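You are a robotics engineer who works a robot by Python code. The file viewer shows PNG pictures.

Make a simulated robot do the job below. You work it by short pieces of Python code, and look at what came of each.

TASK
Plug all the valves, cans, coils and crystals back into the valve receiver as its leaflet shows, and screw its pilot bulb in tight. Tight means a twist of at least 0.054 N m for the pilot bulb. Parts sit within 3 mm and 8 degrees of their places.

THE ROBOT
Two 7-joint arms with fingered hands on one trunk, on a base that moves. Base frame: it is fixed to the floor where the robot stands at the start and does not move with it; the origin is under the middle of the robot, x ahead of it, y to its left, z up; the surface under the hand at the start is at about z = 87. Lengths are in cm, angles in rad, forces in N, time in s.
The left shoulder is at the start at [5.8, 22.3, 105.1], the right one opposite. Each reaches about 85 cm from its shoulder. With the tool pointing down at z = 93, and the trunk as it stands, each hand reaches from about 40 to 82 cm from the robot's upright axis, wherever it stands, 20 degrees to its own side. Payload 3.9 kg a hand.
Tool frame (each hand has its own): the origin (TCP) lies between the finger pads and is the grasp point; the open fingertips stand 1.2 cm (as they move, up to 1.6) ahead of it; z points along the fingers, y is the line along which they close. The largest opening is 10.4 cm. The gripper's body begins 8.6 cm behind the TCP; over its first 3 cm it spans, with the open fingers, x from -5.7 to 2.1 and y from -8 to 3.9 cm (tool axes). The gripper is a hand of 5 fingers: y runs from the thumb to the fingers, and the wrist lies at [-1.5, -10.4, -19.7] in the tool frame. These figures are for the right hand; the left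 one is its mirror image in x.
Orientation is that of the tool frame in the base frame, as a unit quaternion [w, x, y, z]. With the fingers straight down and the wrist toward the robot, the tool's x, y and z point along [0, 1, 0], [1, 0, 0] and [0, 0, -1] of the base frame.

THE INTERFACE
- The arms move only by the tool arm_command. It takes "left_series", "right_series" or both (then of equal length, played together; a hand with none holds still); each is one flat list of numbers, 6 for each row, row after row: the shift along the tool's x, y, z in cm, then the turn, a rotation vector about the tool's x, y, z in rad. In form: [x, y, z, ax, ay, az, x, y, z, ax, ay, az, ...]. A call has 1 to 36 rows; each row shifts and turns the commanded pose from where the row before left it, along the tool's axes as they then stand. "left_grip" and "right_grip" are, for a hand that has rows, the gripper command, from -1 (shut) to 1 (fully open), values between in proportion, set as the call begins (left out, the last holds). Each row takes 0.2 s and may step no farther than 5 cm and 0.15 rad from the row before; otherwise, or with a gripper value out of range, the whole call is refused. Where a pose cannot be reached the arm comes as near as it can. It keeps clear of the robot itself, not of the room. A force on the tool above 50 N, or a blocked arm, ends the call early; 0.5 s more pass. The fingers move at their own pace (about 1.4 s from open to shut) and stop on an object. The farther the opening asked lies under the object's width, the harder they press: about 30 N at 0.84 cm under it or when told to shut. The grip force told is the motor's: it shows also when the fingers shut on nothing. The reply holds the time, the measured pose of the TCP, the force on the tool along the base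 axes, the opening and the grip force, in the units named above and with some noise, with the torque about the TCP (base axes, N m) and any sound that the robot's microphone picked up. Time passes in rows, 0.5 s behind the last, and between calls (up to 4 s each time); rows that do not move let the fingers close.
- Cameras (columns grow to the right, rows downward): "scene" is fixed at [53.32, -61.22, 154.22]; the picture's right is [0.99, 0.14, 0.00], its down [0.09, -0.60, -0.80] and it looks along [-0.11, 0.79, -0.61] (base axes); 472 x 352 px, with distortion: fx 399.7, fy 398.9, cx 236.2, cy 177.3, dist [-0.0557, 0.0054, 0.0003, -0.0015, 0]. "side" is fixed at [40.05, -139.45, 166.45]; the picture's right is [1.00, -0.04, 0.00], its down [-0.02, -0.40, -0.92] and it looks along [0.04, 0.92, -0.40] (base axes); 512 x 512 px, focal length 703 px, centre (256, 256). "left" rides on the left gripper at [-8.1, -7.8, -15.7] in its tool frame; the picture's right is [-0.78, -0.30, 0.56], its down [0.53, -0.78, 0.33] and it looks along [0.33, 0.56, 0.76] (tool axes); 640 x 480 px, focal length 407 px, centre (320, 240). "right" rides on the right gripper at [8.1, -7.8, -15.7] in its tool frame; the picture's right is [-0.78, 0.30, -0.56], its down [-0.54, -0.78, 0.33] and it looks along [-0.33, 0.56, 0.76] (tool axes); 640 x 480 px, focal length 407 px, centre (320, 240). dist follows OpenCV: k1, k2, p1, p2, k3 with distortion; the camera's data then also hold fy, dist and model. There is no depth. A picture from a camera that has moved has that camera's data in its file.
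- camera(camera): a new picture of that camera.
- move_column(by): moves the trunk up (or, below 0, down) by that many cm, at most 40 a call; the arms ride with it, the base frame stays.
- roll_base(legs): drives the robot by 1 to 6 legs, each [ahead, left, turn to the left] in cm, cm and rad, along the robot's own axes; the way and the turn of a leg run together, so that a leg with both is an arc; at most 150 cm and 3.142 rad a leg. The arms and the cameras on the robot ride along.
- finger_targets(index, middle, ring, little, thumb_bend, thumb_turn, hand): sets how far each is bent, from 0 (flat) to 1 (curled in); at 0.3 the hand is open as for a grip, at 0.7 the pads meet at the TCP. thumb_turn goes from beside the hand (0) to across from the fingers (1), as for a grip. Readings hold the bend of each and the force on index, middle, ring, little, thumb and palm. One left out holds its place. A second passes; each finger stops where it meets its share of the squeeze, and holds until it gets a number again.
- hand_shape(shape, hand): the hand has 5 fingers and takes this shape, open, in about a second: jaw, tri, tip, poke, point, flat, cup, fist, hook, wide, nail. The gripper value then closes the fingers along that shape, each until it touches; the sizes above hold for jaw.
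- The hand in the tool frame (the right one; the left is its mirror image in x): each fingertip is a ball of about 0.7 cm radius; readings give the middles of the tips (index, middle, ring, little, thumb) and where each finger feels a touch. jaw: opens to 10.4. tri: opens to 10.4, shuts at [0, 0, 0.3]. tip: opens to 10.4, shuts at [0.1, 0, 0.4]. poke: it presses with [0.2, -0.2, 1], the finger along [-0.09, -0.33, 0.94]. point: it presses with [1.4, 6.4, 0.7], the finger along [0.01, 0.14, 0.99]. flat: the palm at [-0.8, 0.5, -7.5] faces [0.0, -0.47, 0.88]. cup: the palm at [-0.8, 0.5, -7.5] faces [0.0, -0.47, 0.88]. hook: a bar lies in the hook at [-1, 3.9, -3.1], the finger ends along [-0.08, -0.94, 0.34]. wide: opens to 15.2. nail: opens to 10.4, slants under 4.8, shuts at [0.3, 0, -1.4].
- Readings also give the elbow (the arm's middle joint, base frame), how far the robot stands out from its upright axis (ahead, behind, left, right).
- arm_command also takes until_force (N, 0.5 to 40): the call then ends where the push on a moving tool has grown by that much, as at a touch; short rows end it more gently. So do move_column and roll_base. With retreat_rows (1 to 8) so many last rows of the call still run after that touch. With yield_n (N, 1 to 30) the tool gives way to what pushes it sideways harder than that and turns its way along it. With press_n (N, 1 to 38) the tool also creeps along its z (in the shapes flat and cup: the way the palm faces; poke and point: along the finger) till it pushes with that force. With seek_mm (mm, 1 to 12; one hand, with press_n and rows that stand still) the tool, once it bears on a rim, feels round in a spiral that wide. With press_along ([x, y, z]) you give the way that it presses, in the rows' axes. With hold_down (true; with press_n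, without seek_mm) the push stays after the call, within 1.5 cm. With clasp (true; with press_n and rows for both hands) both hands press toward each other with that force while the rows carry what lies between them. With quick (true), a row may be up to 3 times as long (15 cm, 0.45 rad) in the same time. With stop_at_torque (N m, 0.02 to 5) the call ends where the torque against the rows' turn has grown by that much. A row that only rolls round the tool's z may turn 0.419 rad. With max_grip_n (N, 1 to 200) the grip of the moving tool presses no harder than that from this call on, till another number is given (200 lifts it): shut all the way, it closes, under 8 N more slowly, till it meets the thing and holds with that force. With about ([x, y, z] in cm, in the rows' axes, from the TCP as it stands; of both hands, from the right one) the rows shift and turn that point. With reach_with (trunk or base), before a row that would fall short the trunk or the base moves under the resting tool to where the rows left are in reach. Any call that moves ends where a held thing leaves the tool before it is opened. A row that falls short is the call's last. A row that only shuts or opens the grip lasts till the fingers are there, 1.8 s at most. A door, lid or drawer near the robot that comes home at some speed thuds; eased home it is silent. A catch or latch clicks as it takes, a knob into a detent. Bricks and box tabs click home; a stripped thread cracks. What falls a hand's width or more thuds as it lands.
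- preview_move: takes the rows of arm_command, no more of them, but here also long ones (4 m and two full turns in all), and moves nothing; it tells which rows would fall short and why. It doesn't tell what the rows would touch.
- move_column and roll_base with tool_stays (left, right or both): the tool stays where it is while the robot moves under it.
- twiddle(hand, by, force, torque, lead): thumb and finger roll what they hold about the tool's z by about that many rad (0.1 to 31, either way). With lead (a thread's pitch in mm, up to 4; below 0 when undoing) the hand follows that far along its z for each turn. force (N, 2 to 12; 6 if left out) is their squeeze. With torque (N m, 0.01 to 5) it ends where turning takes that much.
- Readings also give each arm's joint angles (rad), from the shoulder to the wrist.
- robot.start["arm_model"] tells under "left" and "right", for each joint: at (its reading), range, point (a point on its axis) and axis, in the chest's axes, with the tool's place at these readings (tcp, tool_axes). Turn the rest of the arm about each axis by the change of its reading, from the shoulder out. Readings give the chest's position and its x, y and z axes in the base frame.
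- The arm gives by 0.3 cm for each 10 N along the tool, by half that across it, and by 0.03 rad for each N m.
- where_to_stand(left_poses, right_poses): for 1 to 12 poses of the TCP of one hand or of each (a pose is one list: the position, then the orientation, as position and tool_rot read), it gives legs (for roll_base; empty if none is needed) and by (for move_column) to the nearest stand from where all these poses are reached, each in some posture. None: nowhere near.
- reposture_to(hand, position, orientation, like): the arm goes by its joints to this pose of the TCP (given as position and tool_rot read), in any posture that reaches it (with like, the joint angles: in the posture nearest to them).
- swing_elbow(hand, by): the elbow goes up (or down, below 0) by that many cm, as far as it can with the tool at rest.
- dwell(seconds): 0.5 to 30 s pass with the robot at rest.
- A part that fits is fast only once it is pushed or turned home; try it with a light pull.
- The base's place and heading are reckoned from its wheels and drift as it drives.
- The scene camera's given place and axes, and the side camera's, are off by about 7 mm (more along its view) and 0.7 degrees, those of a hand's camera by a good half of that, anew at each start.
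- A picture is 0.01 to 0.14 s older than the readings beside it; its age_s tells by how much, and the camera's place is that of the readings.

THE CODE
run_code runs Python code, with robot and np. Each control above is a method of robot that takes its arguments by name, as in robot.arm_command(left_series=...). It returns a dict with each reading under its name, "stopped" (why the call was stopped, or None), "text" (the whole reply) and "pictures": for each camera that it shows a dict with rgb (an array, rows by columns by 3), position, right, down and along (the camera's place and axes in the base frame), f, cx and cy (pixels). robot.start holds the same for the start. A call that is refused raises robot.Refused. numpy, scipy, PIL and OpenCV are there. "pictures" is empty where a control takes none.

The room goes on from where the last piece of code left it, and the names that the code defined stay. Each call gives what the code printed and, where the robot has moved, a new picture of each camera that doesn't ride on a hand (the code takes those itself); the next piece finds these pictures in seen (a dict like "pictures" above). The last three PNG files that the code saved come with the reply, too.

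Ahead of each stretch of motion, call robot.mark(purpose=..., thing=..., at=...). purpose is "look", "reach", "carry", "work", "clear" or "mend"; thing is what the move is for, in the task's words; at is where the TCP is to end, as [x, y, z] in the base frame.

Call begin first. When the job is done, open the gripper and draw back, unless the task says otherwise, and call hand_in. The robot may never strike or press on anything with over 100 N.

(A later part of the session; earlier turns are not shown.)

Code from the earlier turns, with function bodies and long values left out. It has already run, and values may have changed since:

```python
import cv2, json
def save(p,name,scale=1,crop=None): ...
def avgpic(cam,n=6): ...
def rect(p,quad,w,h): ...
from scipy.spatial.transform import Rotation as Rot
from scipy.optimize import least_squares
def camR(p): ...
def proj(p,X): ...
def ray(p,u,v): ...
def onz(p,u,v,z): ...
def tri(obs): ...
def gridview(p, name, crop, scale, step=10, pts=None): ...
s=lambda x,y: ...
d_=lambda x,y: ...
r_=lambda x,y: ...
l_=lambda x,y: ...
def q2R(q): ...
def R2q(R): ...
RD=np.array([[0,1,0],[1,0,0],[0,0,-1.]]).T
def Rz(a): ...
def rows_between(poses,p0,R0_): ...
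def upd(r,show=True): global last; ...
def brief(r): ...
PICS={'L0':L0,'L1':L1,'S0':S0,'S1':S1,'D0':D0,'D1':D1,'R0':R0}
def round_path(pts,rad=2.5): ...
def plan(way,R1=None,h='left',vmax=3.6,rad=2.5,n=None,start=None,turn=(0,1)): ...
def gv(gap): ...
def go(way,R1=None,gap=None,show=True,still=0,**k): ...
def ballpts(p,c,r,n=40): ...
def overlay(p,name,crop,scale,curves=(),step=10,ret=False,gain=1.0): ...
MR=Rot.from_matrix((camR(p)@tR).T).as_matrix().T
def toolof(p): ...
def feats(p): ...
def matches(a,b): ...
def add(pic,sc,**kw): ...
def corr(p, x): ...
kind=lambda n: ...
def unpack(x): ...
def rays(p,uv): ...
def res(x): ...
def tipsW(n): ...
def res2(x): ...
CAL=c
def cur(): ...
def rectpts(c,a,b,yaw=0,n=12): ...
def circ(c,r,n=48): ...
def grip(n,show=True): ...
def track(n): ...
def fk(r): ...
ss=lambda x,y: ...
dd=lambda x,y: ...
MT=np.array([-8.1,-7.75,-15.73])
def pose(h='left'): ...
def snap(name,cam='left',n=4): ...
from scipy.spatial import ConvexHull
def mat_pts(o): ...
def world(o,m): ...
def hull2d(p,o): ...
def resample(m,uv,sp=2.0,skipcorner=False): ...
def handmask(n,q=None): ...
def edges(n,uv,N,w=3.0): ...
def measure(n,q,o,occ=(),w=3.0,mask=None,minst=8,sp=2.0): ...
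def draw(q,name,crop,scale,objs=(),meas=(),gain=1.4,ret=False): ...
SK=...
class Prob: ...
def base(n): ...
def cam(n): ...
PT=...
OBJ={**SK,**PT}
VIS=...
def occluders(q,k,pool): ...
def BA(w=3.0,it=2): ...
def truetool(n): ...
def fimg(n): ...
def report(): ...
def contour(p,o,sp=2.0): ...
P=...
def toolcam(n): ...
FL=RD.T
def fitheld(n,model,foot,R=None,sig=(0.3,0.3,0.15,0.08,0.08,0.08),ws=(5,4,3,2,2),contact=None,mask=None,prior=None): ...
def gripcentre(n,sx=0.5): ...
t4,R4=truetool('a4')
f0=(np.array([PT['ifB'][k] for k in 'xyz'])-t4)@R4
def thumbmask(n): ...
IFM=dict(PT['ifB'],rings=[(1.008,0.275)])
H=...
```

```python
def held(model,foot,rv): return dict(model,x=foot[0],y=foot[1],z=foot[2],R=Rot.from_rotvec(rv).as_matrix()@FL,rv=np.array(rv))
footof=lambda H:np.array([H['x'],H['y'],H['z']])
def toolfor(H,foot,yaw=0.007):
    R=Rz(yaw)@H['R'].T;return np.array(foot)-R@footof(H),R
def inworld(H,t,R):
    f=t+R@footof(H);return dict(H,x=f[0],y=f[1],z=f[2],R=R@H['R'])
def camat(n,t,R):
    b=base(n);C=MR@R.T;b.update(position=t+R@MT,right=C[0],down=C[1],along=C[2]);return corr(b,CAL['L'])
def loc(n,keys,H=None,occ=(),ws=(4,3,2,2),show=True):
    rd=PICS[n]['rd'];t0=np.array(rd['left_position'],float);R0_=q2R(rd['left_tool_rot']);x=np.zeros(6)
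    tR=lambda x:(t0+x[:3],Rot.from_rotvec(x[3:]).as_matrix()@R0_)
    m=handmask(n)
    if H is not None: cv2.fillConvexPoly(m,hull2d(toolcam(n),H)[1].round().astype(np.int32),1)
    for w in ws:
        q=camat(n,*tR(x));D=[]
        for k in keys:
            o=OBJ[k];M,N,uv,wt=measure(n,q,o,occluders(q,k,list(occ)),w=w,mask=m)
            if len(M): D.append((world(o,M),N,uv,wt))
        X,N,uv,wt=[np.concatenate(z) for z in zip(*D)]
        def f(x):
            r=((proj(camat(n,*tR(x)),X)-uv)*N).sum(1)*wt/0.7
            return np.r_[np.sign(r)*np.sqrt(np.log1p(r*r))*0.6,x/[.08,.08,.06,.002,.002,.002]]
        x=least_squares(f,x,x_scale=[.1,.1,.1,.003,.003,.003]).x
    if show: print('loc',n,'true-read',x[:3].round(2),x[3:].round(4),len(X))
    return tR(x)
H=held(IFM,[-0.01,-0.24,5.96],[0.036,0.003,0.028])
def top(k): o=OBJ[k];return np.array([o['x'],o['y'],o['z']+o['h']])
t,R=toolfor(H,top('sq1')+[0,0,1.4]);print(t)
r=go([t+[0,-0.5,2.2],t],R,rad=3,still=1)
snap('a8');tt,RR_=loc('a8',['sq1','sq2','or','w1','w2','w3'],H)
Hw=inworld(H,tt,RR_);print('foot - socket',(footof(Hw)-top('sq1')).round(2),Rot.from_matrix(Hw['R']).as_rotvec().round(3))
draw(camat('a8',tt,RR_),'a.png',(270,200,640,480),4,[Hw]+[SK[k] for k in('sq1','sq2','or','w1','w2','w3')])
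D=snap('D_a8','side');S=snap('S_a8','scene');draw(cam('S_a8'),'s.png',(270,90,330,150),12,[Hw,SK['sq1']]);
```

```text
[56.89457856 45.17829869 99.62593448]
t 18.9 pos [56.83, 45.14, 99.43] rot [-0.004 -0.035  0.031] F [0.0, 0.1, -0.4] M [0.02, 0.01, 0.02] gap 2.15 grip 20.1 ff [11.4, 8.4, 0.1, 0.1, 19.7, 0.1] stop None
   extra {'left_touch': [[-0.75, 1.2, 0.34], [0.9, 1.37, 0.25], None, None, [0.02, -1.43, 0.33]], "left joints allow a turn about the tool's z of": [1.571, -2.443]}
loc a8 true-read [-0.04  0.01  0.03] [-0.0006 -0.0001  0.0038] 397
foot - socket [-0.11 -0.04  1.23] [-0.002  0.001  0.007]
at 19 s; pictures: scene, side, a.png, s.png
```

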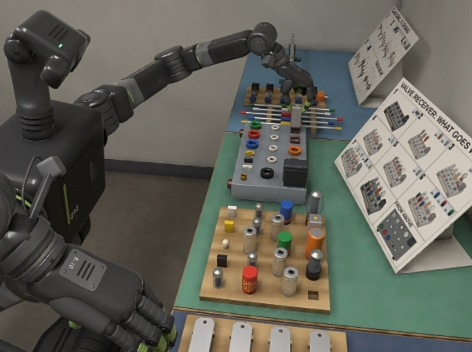

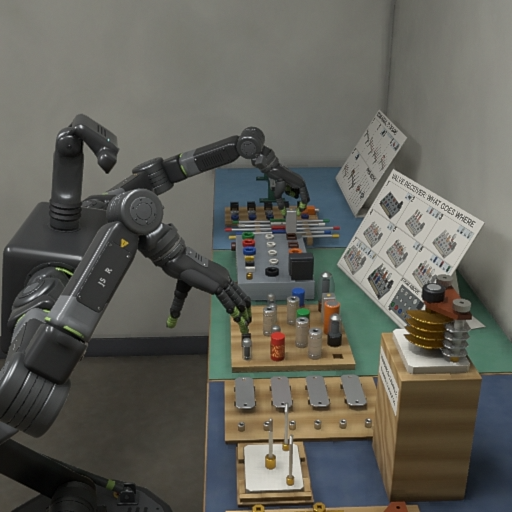

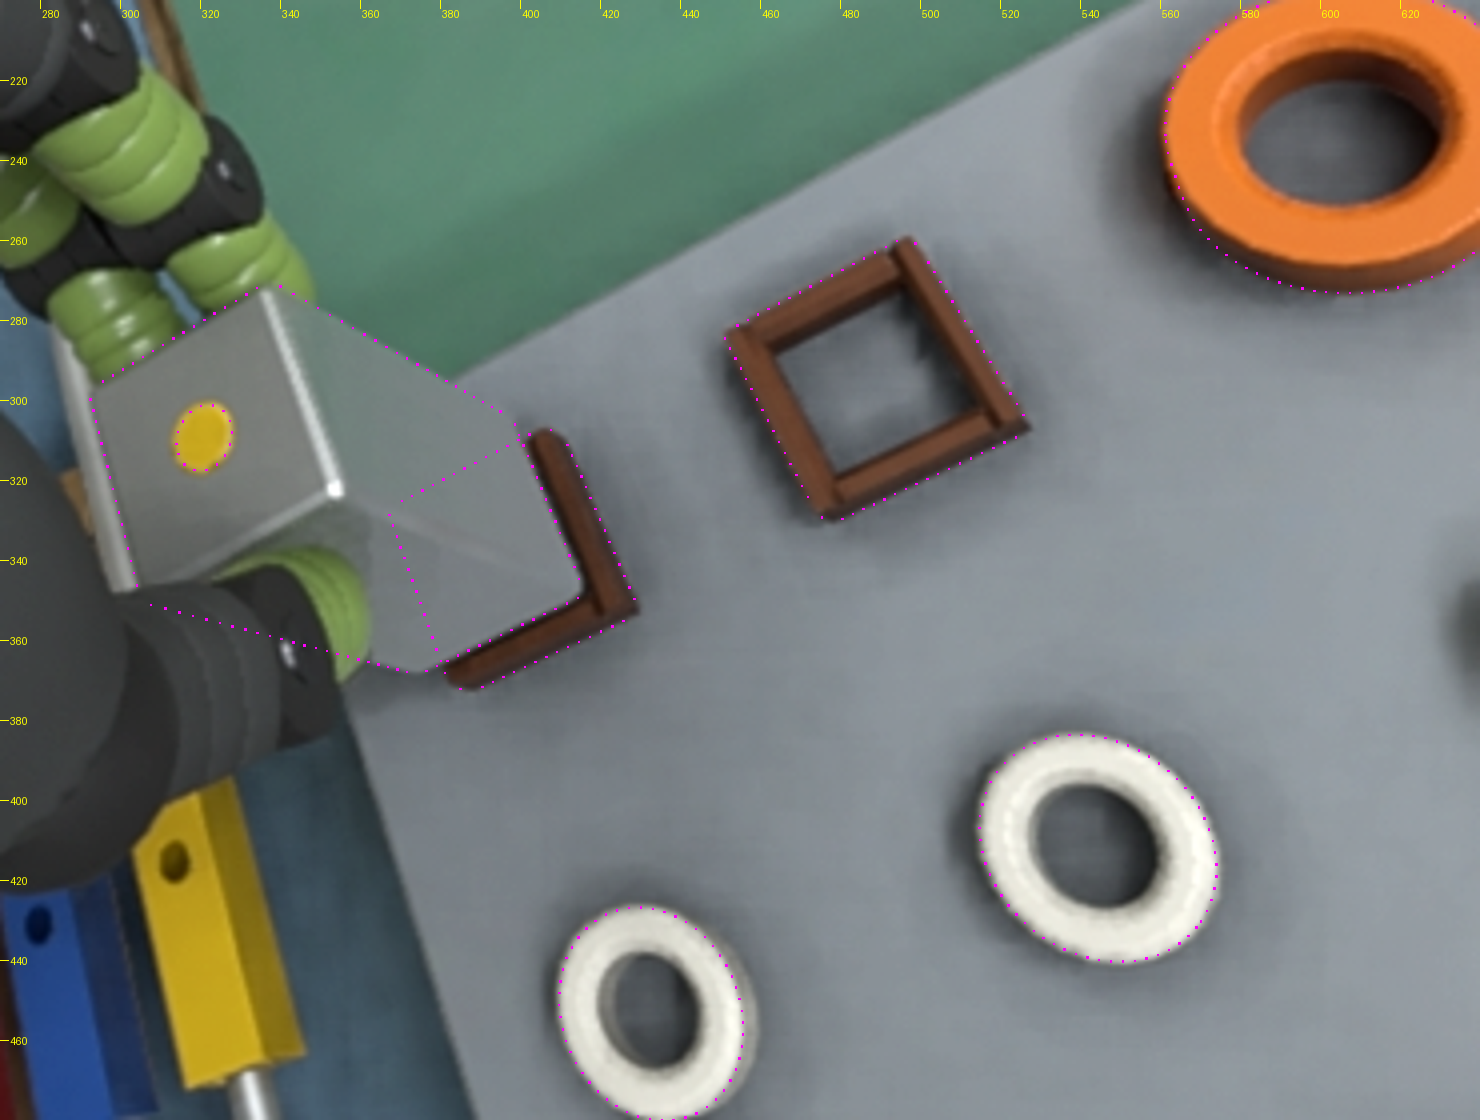

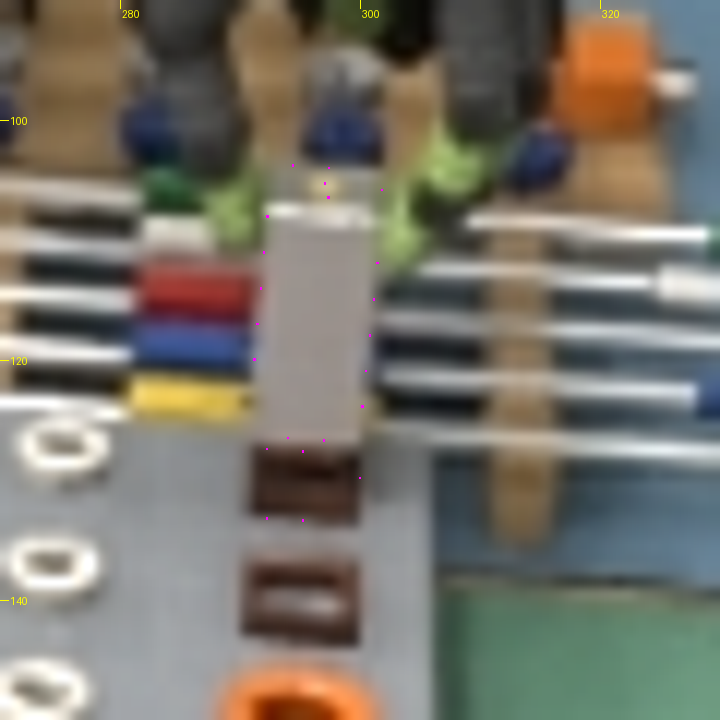

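```python
def rel(steps,rot=None):
    _,R=pose();out=[]
    for i,s_ in enumerate(steps): out+=list(R.T@np.array(s_,float))+(list(R.T@np.array(rot)) if (rot is not None and i==0) else [0,0,0])
    return [float(x) for x in out]
def act(steps,show=True,rot=None,**kw): return upd(robot.arm_command(left_series=rel(steps,rot),**kw),show)
zseat=pose()[0][2]-1.23;print('seat at',zseat)
robot.mark(purpose='work',thing='can',at=[56.94,45.18,zseat])
r=act([(0.11,0.04,-0.2)]+[(0,0,-0.2)]*8,until_force=5);print(r['text'])
```

```text
seat at 98.2
t 21.5 pos [56.95, 45.22, 98.29] rot [-0.003 -0.034  0.037] F [1.3, 1.2, 1.4] M [0.04, 0.05, -0.01] gap 2.14 grip 20.2 ff [11.4, 9.3, 0.1, 0.0, 18.6, 0.0] stop stopped in row 9 (left hand): the force on the tool changed by as much as was asked; the commanded pose now lies on the row's line, as far along as the tool got
   extra {'left_touch': [[-0.81, 1.3, 0.32], [0.91, 1.37, 0.28], None, None, [0.01, -1.55, 0.33]], "left joints allow a turn about the tool's z of": [1.571, -2.443], 'heard': 'snap', 'stopped in row 9 (left hand)': "the force on the tool changed by as much as was asked; the commanded pose now lies on the row's line, as far along as the tool got"}
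clock: 21.5
left_position: [56.95, 45.22, 98.29]
left_tool_rot: [0.013, 0.694, 0.72, 0.011]
left_wrist_force: [1.3, 1.2, 1.4]
left_moment: [0.04, 0.05, -0.01]
left_finger_gap: 2.14
left_grasp_force: 20.2
left_shape: tri
left_bend: [0.63, 0.62, 1.0, 1.0, 0.62, 1.0]
left_finger forces: [11.4, 9.3, 0.1, 0.0, 18.6, 0.0]
left_fingertips: [[-0.77, 1.71, 0.42], [0.91, 1.8, 0.34], [2.55, -0.4, -6.51], [3.71, -0.64, -6.94], [0.14, -1.87, 0.28]]
left_touch: [[-0.81, 1.3, 0.32], [0.91, 1.37, 0.28], -, -, [0.01, -1.55, 0.33]]
left_joint angles: [1.845, 1.243, -1.321, 1.532, 1.379, -1.278, 0.326]
left_elbow: [17.96, 52.85, 106.94]
right_position: [35.84, -36.84, 110.22]
right_tool_rot: [-0.002, 0.708, 0.706, -0.001]
right_wrist_force: [0.1, -0.7, 0.3]
right_moment: [0.04, 0.03, 0.01]
right_finger_gap: 10.38
right_grasp_force: 0.2
right_shape: jaw
right_bend: [0.3, 0.3, 0.3, 0.3, 0.3, 0.97]
right_finger forces: [0.0, 0.0, 0.0, 0.0, 0.0, 0.0]
right_fingertips: [[0.59, 5.88, 0.29], [-1.13, 5.92, 0.33], [-2.79, 5.98, 0.06], [-4.33, 5.64, -1.89], [0.0, -5.9, 0.19]]
right_joint angles: [2.213, 1.438, -1.115, 2.082, 1.696, -1.834, 0.658]
right_elbow: [10.65, -54.5, 108.83]
left joints allow a turn about the tool's z of: [1.571, -2.443]
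trunk travel left (down, up): [-17.7, 21.4]
robot x, y, heading: [0.04, -0.21, -0.001]
stands out: [62.5, 42.3, 59.0, 61.4]
chest position: [1.85, -0.16, 105.9]
chest axes: [[0.9863, -0.0001, -0.1647], [0.0, 1.0, -0.0003], [0.1647, 0.0003, 0.9863]]
heard: snap
stopped in row 9 (left hand): the force on the tool changed by as much as was asked; the commanded pose now lies on the row's line, as far along as the tool got
at 21 s; pictures: scene, side
```

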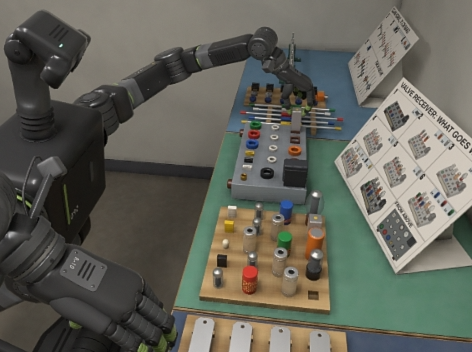

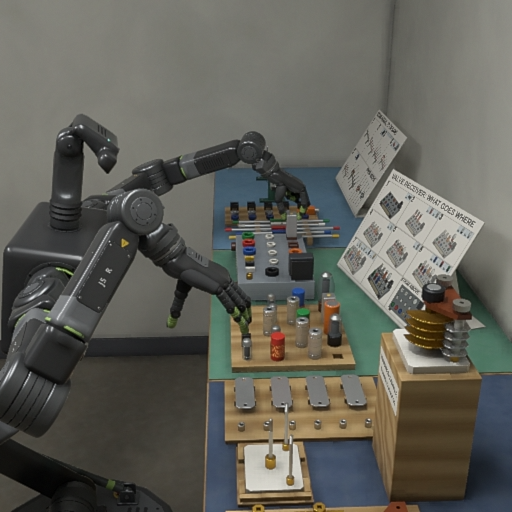

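```python
snap('a9');tt,RR_=loc('a9',['sq2','or','w1','w2'],H)
H2=fitheld('a9',IFM,footof(H),R=H['R'],sig=(0.3,0.3,0.1,0.05,0.05,0.05),ws=(3,2,2,1.5),mask=thumbmask('a9'))
Hw=inworld(H2,tt,RR_);print('foot - socket',(footof(Hw)-top('sq1')).round(2),Rot.from_matrix(Hw['R']).as_rotvec().round(3))
draw(camat('a9',tt,RR_),'a.png',(270,250,460,400),6,[Hw,SK['sq1']])
robot.mark(purpose='work',thing='can',at=list(pose()[0]+[0,0,0.15]))
r=act([(0,0,0.16),(0,0,0),(0,0,0),(0,0,0)])
```

```text
loc a9 true-read [-0.03 -0.08 -0.11] [-0.0002 -0.0002  0.0002] 358
foot - socket [0.01 0.01 0.  ] [-0.    -0.003  0.011]
t 22.3 pos [56.94, 45.23, 98.31] rot [-0.004 -0.033  0.034] F [2.2, 0.7, -1.3] M [0.0, 0.0, 0.0] gap 2.14 grip 20.5 ff [11.7, 9.5, 0.0, 0.0, 17.8, 0.0] stop None
   extra {'left_mean force': [3.03, 0.63, -1.93], 'left_touch': [[-0.79, 1.37, 0.26], [0.97, 1.36, 0.3], None, None, [0.08, -1.51, 0.33]], 'right_mean force': [-0.21, -0.37, -0.01], "left joints allow a turn about the tool's z of": [1.571, -2.443]}
at 22 s; pictures: scene, side, a.png
```

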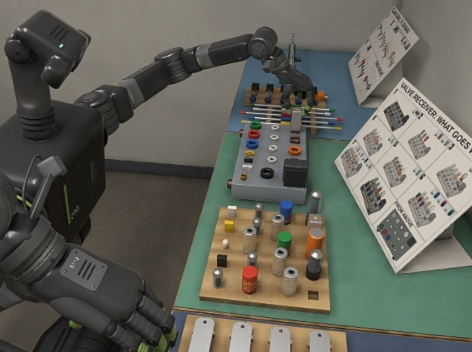

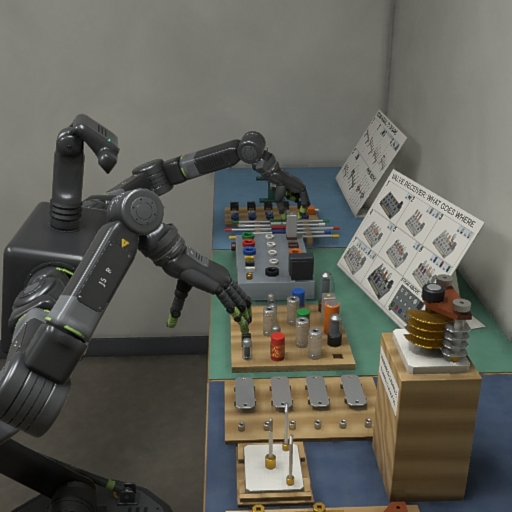

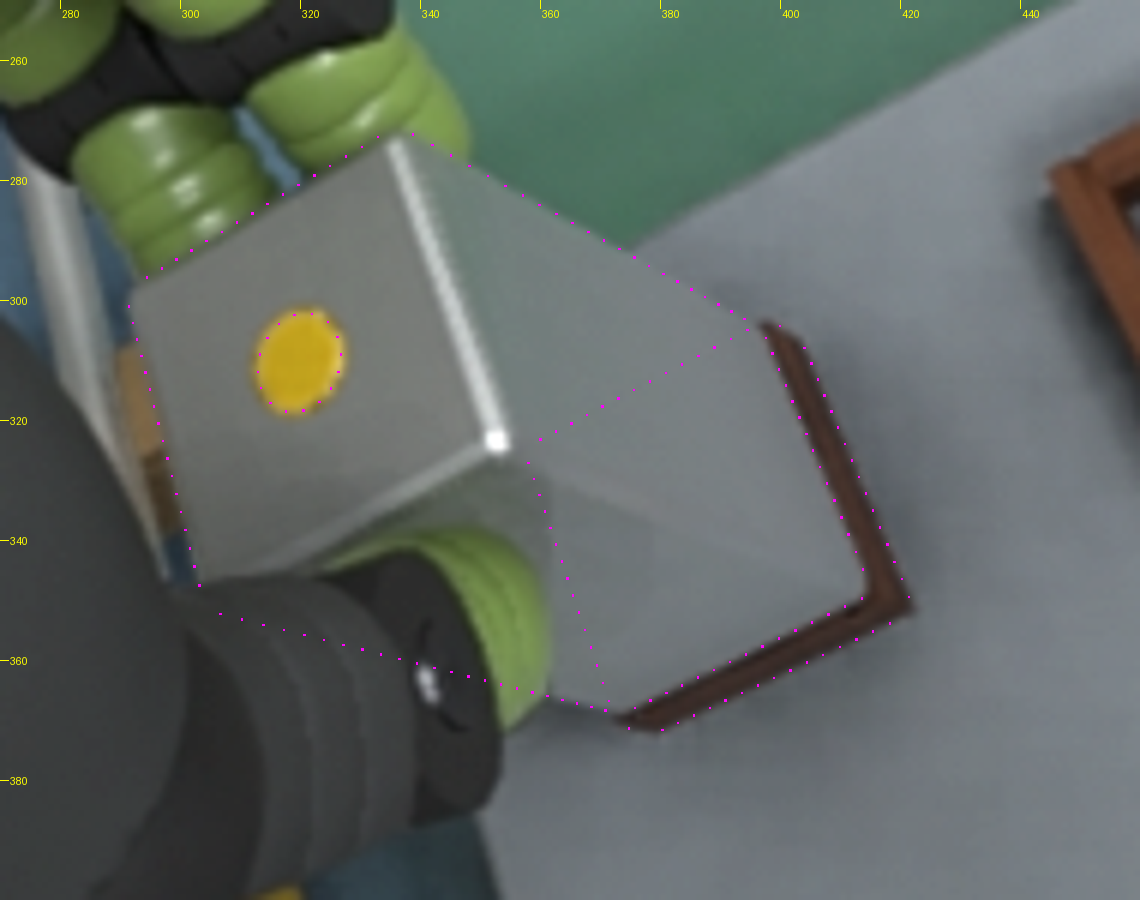

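```python
def Rx(a): return Rot.from_rotvec([a,0,0]).as_matrix()
def placed(k,sk,**kw):
    f=top(sk);OBJ[k].update(x=f[0],y=f[1],z=f[2],yaw=0.007,**kw)
placed('ifB','sq1')
robot.mark(purpose='clear',thing='can',at=list(pose()[0]+[0,0,3]))
r=act([(0,0,0)],left_grip=gv(3.6))
RA=Rz(0.007)@Rx(0.1)@RD;print(RA.round(2))
robot.mark(purpose='reach',thing='can',at=[61.95,3.97,93.5])
p0,_=pose()
r=go([p0+[0,0,3.6],(61.5,7,101.8),(61.98,3.9,97.2)],RA,rad=[2.5,3.5],still=1,turn=(0.1,0.9))
snap('b1');tt,RR_=loc('b1',['ifA','orange','green','sh4','sh2'],occ=['sh4','green','orange'])
draw(camat('b1',tt,RR_),'a.png',(250,150,640,480),3,[PT[k] for k in ('ifA','orange','green','sh4','sh2')])
D=snap('D_b1','side');overlay(cam('D_b1'),'d.png',(285,230,375,340),9,gain=1.5)
S=snap('S_b1','scene');overlay(cam('S_b1'),'s.png',(270,90,360,260),6,gain=1.5)
```

```text
t 23.9 pos [56.79, 45.16, 98.36] rot [-0.001 -0.035  0.034] F [-0.2, -0.7, 0.1] M [-0.02, -0.01, 0.0] gap 3.67 grip 0.2 ff [0.0, 0.0, 0.0, 0.1, 0.0, 0.0] stop None
   extra {'left_mean force': [1.43, 0.65, -0.52], 'right_mean force': [0.01, -0.15, -0.09], "left joints allow a turn about the tool's z of": [1.571, -2.443]}
[[-0.01  1.   -0.  ]
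 [ 0.99  0.01  0.1 ]
 [ 0.1   0.   -1.  ]]
t 28.4 pos [62.02, 3.95, 97.24] rot [0.098 0.004 0.01 ] F [0.8, 0.5, 0.1] M [0.02, 0.02, 0.0] gap 3.67 grip 0.0 ff [0.0, 0.0, 0.0, 0.0, 0.0, 0.0] stop None
   extra {"left joints allow a turn about the tool's z of": [1.745, -1.396]}
loc b1 true-read [ 0.06 -0.07 -0.06] [-0.0003 -0.0001 -0.0011] 408
at 28 s; pictures: scene, side, a.png, d.png, s.png
```

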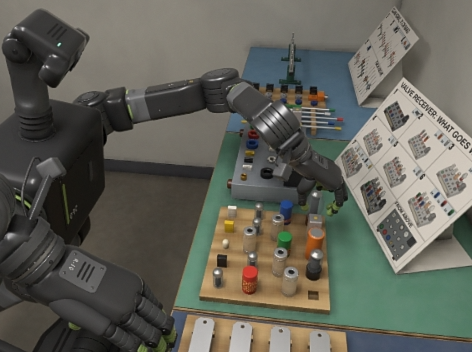

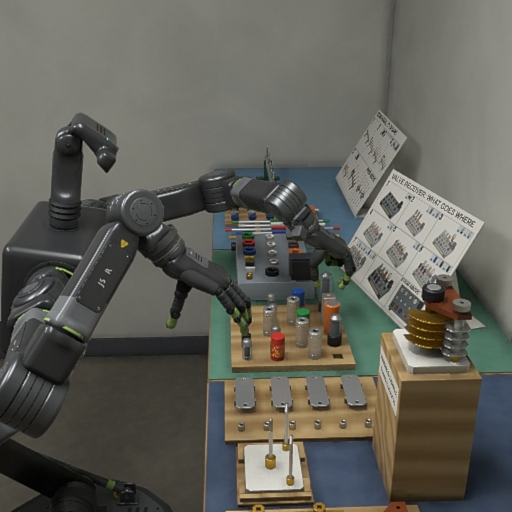

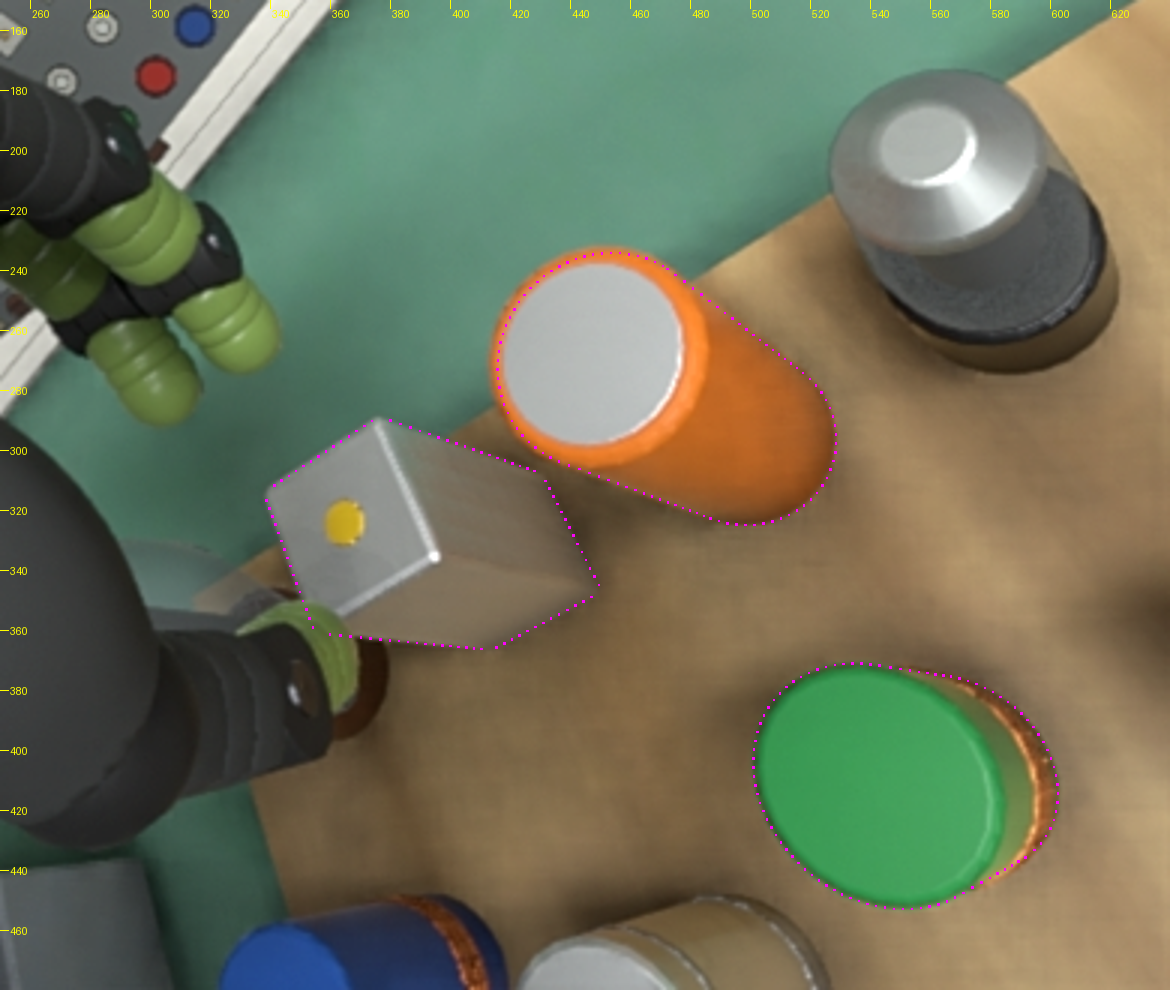

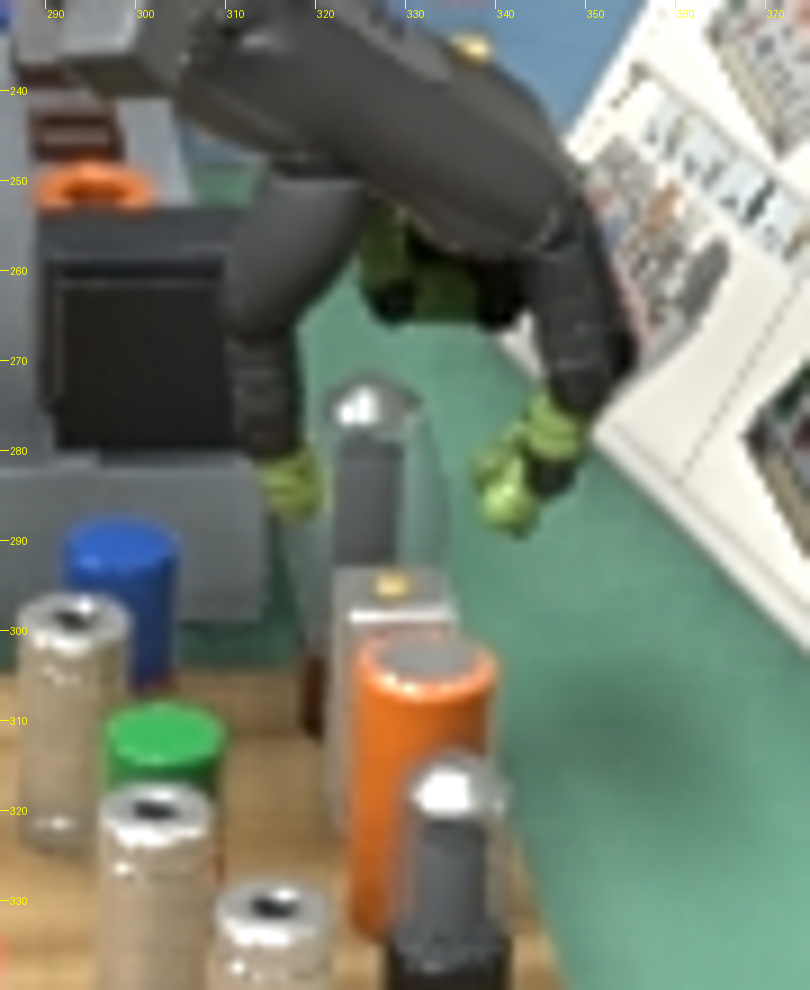

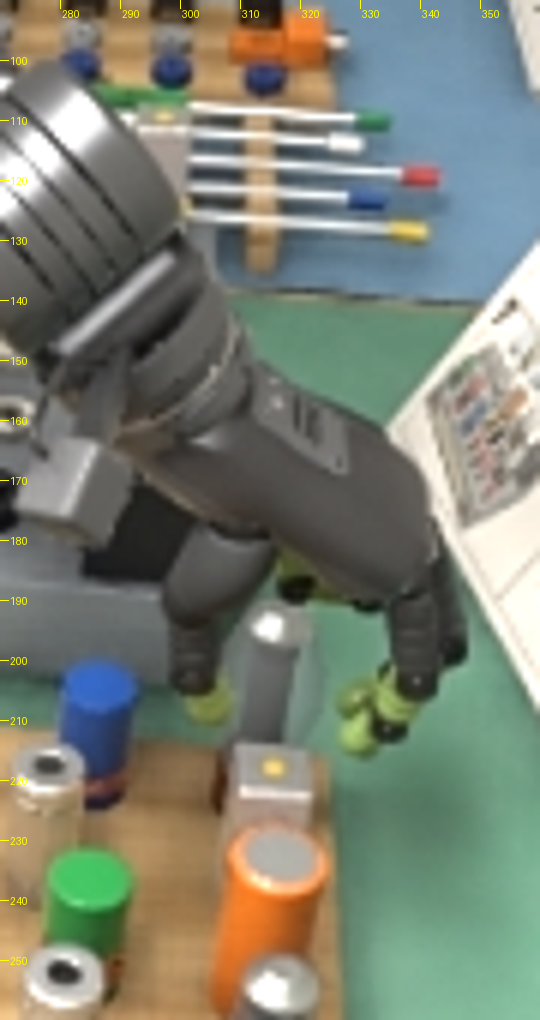

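```python
def b2(r):
    R=q2R(r['left_tool_rot']); e=Rot.from_matrix(R@RD.T).as_rotvec()
    print('t',r.get('clock'),'pos',r['left_position'],'rot',e.round(3),'F',r['left_wrist_force'],'meanF',r.get('left_mean force'),'M',r['left_moment'],'gap',r['left_finger_gap'],'grip',r['left_grasp_force'],'ff',r['left_finger forces'],'| heard:',r.get('heard'),'| stop:',r['stopped'])
    known=set(robot.start.keys())|{'left_mean force','right_mean force','left_touch','heard',"left joints allow a turn about the tool's z of","right joints allow a turn about the tool's z of"}
    ex={k:v for k,v in r.items() if k not in known and not k.startswith('stopped')}
    if ex: print('   extra',ex)
brief=b2
def descend(target,tt,R,n=None,uf=4,**kw):
    # tt: true tool position now
    p0,_=pose();d=np.array(target)-tt;lat=np.r_[d[:2],0]
    return go([p0+lat+[0,0,d[2]*0.35],p0+d],R,rad=0.5,n=n or max(3,int(np.ceil(-d[2]/0.8))+1),until_force=uf,**kw)
def grip(n,rows=3):
    r=upd(robot.arm_command(left_series=[0.]*6*rows,left_grip=-1,max_grip_n=n));print('tips',r['left_fingertips'],r.get('left_touch'));return r
r=descend((61.95,3.95,93.45),tt,RA)
if not r['stopped']:
    r=grip(20)
snap('b2');tt,RR_=loc('b2',['orange','green'],occ=['green','orange'])
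o=PT['ifA'];f0=(footof(o)-tt)@RR_;print(f0.round(2))
H=fitheld('b2',IFM,f0,R=RR_.T@Rz(0.007),sig=(0.2,0.2,0.06,0.05,0.05,0.05),ws=(4,3,2,2,1.5),mask=thumbmask('b2'));print(footof(H).round(2),H['rv'].round(3))
draw(toolcam('b2'),'a.png',(270,250,460,400),6,[H],[H['uv']])
D=snap('D_b2','side');overlay(cam('D_b2'),'d.png',(285,230,375,340),9,gain=1.5)
```

```text
t 30.6 pos [61.99, 3.9, 93.52] rot [ 0.099 -0.003  0.008] F [1.1, -0.2, 0.2] meanF None M [-0.01, 0.01, 0.0] gap 3.67 grip 0.0 ff [0.1, 0.0, 0.0, 0.0, 0.1, 0.0] | heard: None | stop: None
t 32.5 pos [62.0, 3.89, 93.55] rot [ 0.099 -0.003  0.008] F [0.3, 0.3, -0.3] meanF [0.05, -0.2, 0.15] M [0.02, 0.0, 0.0] gap 2.09 grip 19.8 ff [9.6, 9.7, 0.0, 0.0, 19.3, 0.0] | heard: None | stop: None
tips [[-0.81, 1.74, 0.35], [0.78, 1.82, 0.34], [2.46, -0.58, -6.47], [3.6, -0.69, -6.89], [0.04, -1.87, 0.29]] [[-0.9, 1.35, 0.38], [0.82, 1.29, 0.41], None, None, [-0.05, -1.49, 0.26]]
loc b2 true-read [ 0.07  0.02 -0.02] [ 0.0008  0.0004 -0.0003] 359
[-0.54 -0.16  6.02]
[-0.56 -0.12  6.05] [ 0.002 -0.007  0.031]
at 33 s; pictures: scene, side, a.png, d.png
```

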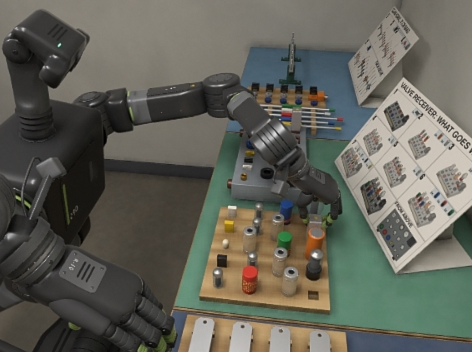

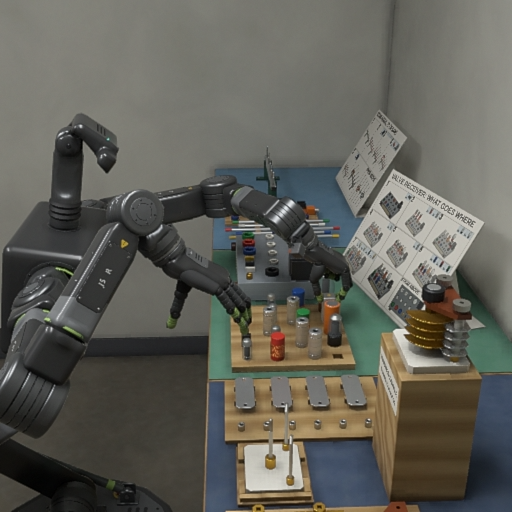

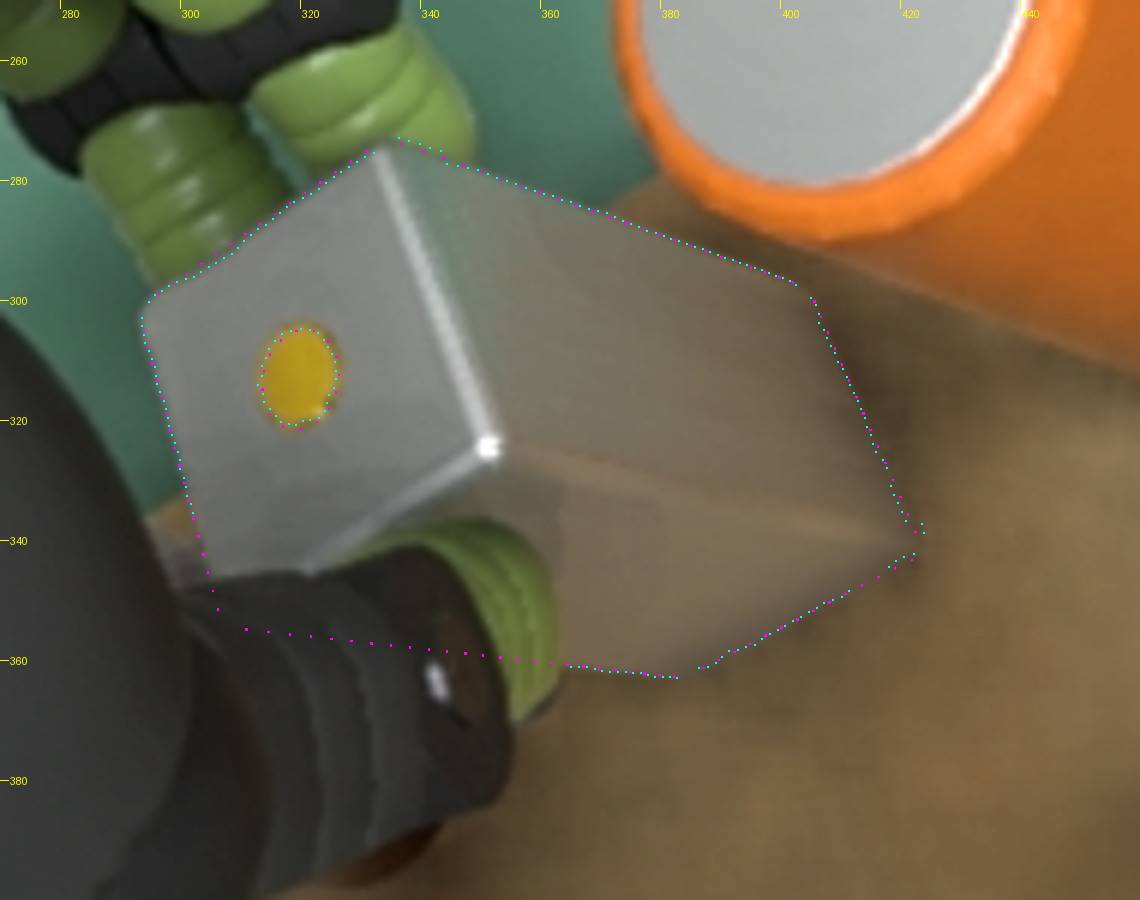

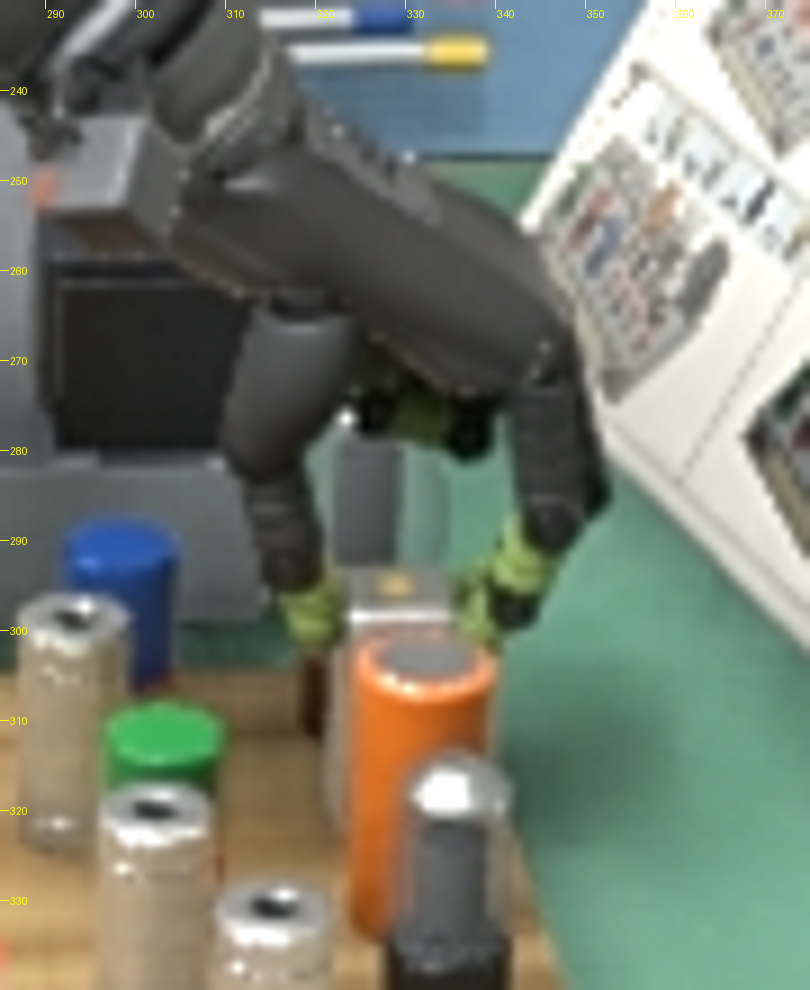

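```python
def carry(H,sk,zs,hover=1.5,yaw=0.007,via=(),rad=3.0,turn=(0.15,0.9),R=None):
    p0,_=pose();t,R_=toolfor(H,top(sk)+[0,0,hover],yaw)
    way=[np.r_[p0[:2],zs]]+list(via)+[np.r_[t[:2],max(zs if not len(via) else via[-1][2],t[2]+2)],t]
    return go(way,R_,rad=rad,still=1,turn=turn)
def refit(n,H,model,sig=(0.25,0.25,0.06,0.05,0.05,0.05),ws=(4,3,2,2,1.5)):
    H2=fitheld(n,model,footof(H),R=H['R'],sig=sig,ws=ws,mask=thumbmask(n));print('held',footof(H2).round(2),'moved',(footof(H2)-footof(H)).round(2),H2['rv'].round(3));return H2
def look(n,H,model,sk,keys,occ=(),crop=(270,220,560,460),scale=5,**kw):
    snap(n);H2=refit(n,H,model,**kw);tt,R=loc(n,keys,H2,occ);Hw=inworld(H2,tt,R)
    print('foot - socket',(footof(Hw)-top(sk)).round(2),'tilt',Rot.from_matrix(Hw['R']).as_rotvec().round(3))
    draw(camat(n,tt,R),'a.png',crop,scale,[Hw]+[OBJ[k] for k in keys],[H2['uv']]);return H2,tt,R
robot.mark(purpose='carry',thing='can',at=list(toolfor(H,top('sq2'))[0]))
r=carry(H,'sq2',105.6,via=[(58,25,105.4),(57.1,36,103.5)],rad=[3,5,2,2])
H,tt,RR_=look('b3',H,IFM,'sq2',['sq2','or','w2','w3','w1'])
```

```text
t 37.0 pos [56.98, 39.53, 100.08] rot [ 0.108 -0.003  0.034] F [0.1, 0.3, -1.1] meanF None M [-0.01, -0.01, 0.01] gap 2.11 grip 19.5 ff [9.7, 9.5, 0.0, 0.1, 19.2, 0.0] | heard: None | stop: None
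held [-0.58 -0.14  6.06] moved [-0.02 -0.01  0.  ] [ 0.008 -0.001 -0.015]
loc b3 true-read [ 0.02 -0.04 -0.03] [ 0.0001 -0.0003  0.001 ] 368
foot - socket [-0.02  0.2   1.7 ] tilt [-0.001  0.009  0.019]
at 37 s; pictures: scene, side, a.png
```

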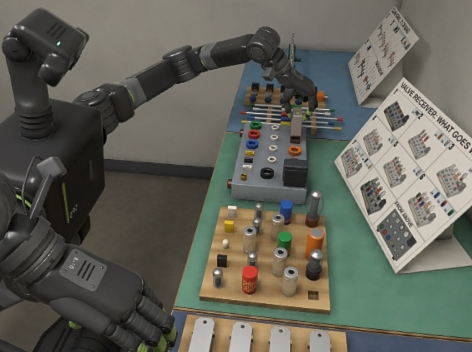

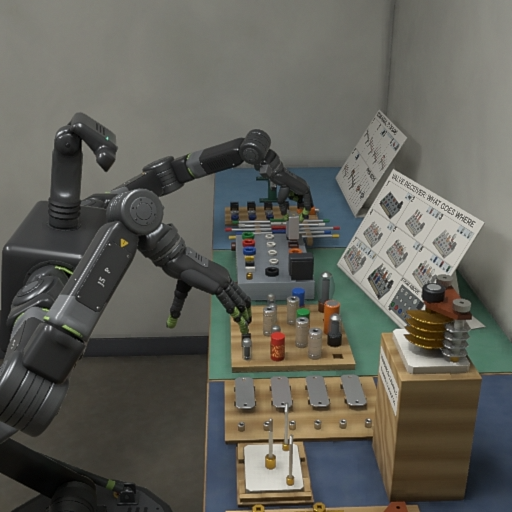

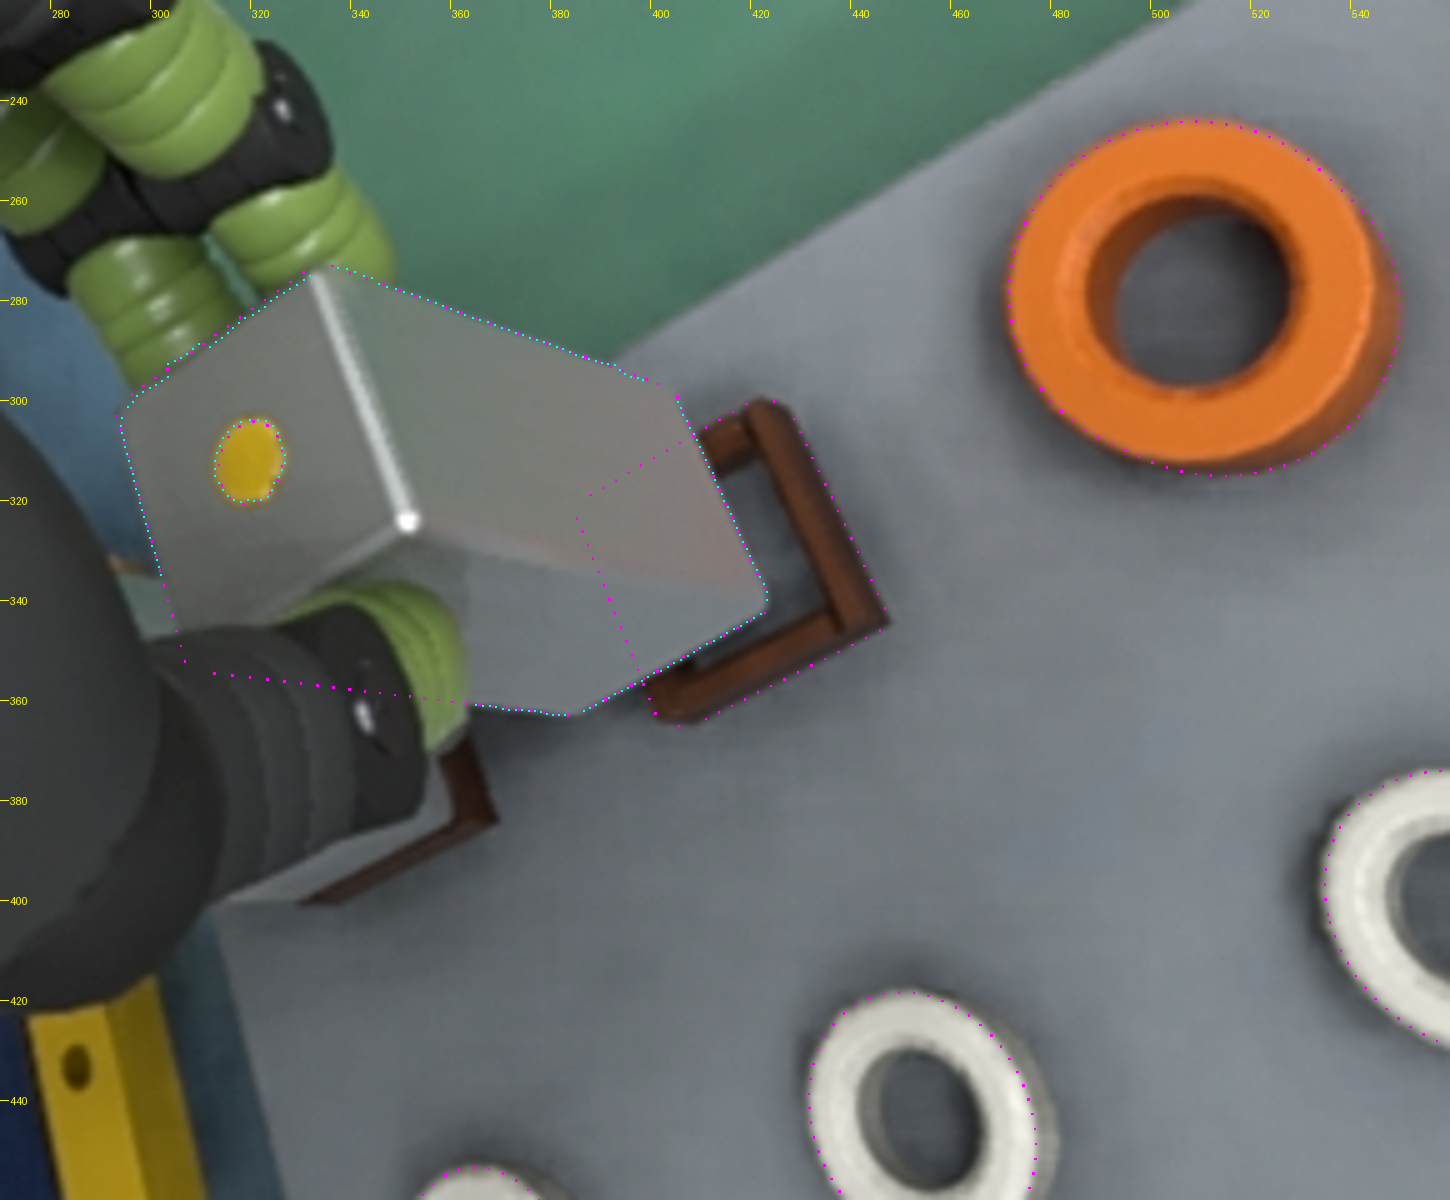

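```python
def insert(H,tt,R,sk,thing,yaw=0.007,uf=6,over=0.55,step=0.2,dz=0,keepyaw=False):
    Hw=inworld(H,tt,R)
    if keepyaw: yaw=Rot.from_matrix(Hw['R']).as_euler('zyx')[0]
    t1,R1=toolfor(H,top(sk)+[0,0,dz],yaw);d=t1-tt;rv=Rot.from_matrix(R1@R.T).as_rotvec()
    p0,_=pose();print('delta',d.round(2),rv.round(3),'seat z (reading)',round(p0[2]+d[2],2))
    robot.mark(purpose='work',thing=thing,at=list(p0+d))
    n=int(np.ceil((-d[2]+over)/step));dzs=(d[2]-over)/n
    p0,R0_=pose();poses=[]
    for i in range(n):
        f=min(1,(i+1)/2);poses.append((p0+np.r_[d[:2]*f,dzs*(i+1)],Rot.from_rotvec(rv*f).as_matrix()@R0_))
    r=upd(robot.arm_command(left_series=rows_between(poses,p0,R0_),until_force=uf));return r
r=insert(H,tt,RR_,'sq2','can',yaw=0.012)
H,tt,RR_=look('b4',H,IFM,'sq2',['or','w2','w3','w1'],sig=(0.25,0.25,0.1,0.05,0.05,0.05))
```

```text
delta [-0.04 -0.21 -1.7 ] [ 0.001 -0.009 -0.007] seat z (reading) 98.38
t 39.9 pos [57.08, 39.37, 98.4] rot [ 0.11  -0.011  0.034] F [-0.2, 1.9, 1.8] meanF None M [-0.03, 0.03, -0.01] gap 2.07 grip 20.2 ff [9.5, 9.8, 0.0, 0.1, 20.3, 0.0] | heard: snap | stop: stopped in row 12 (left hand): the force on the tool changed by as much as was asked; the commanded pose now lies on the row's line, as far along as the tool got
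held [-0.59 -0.18  6.06] moved [-0.01 -0.04 -0.  ] [ 0.006 -0.009  0.002]
loc b4 true-read [-0.06 -0.07 -0.04] [0.0002 0.     0.0015] 318
foot - socket [0.01 0.02 0.01] tilt [-0.007  0.007  0.017]
at 40 s; pictures: scene, side, a.png
```

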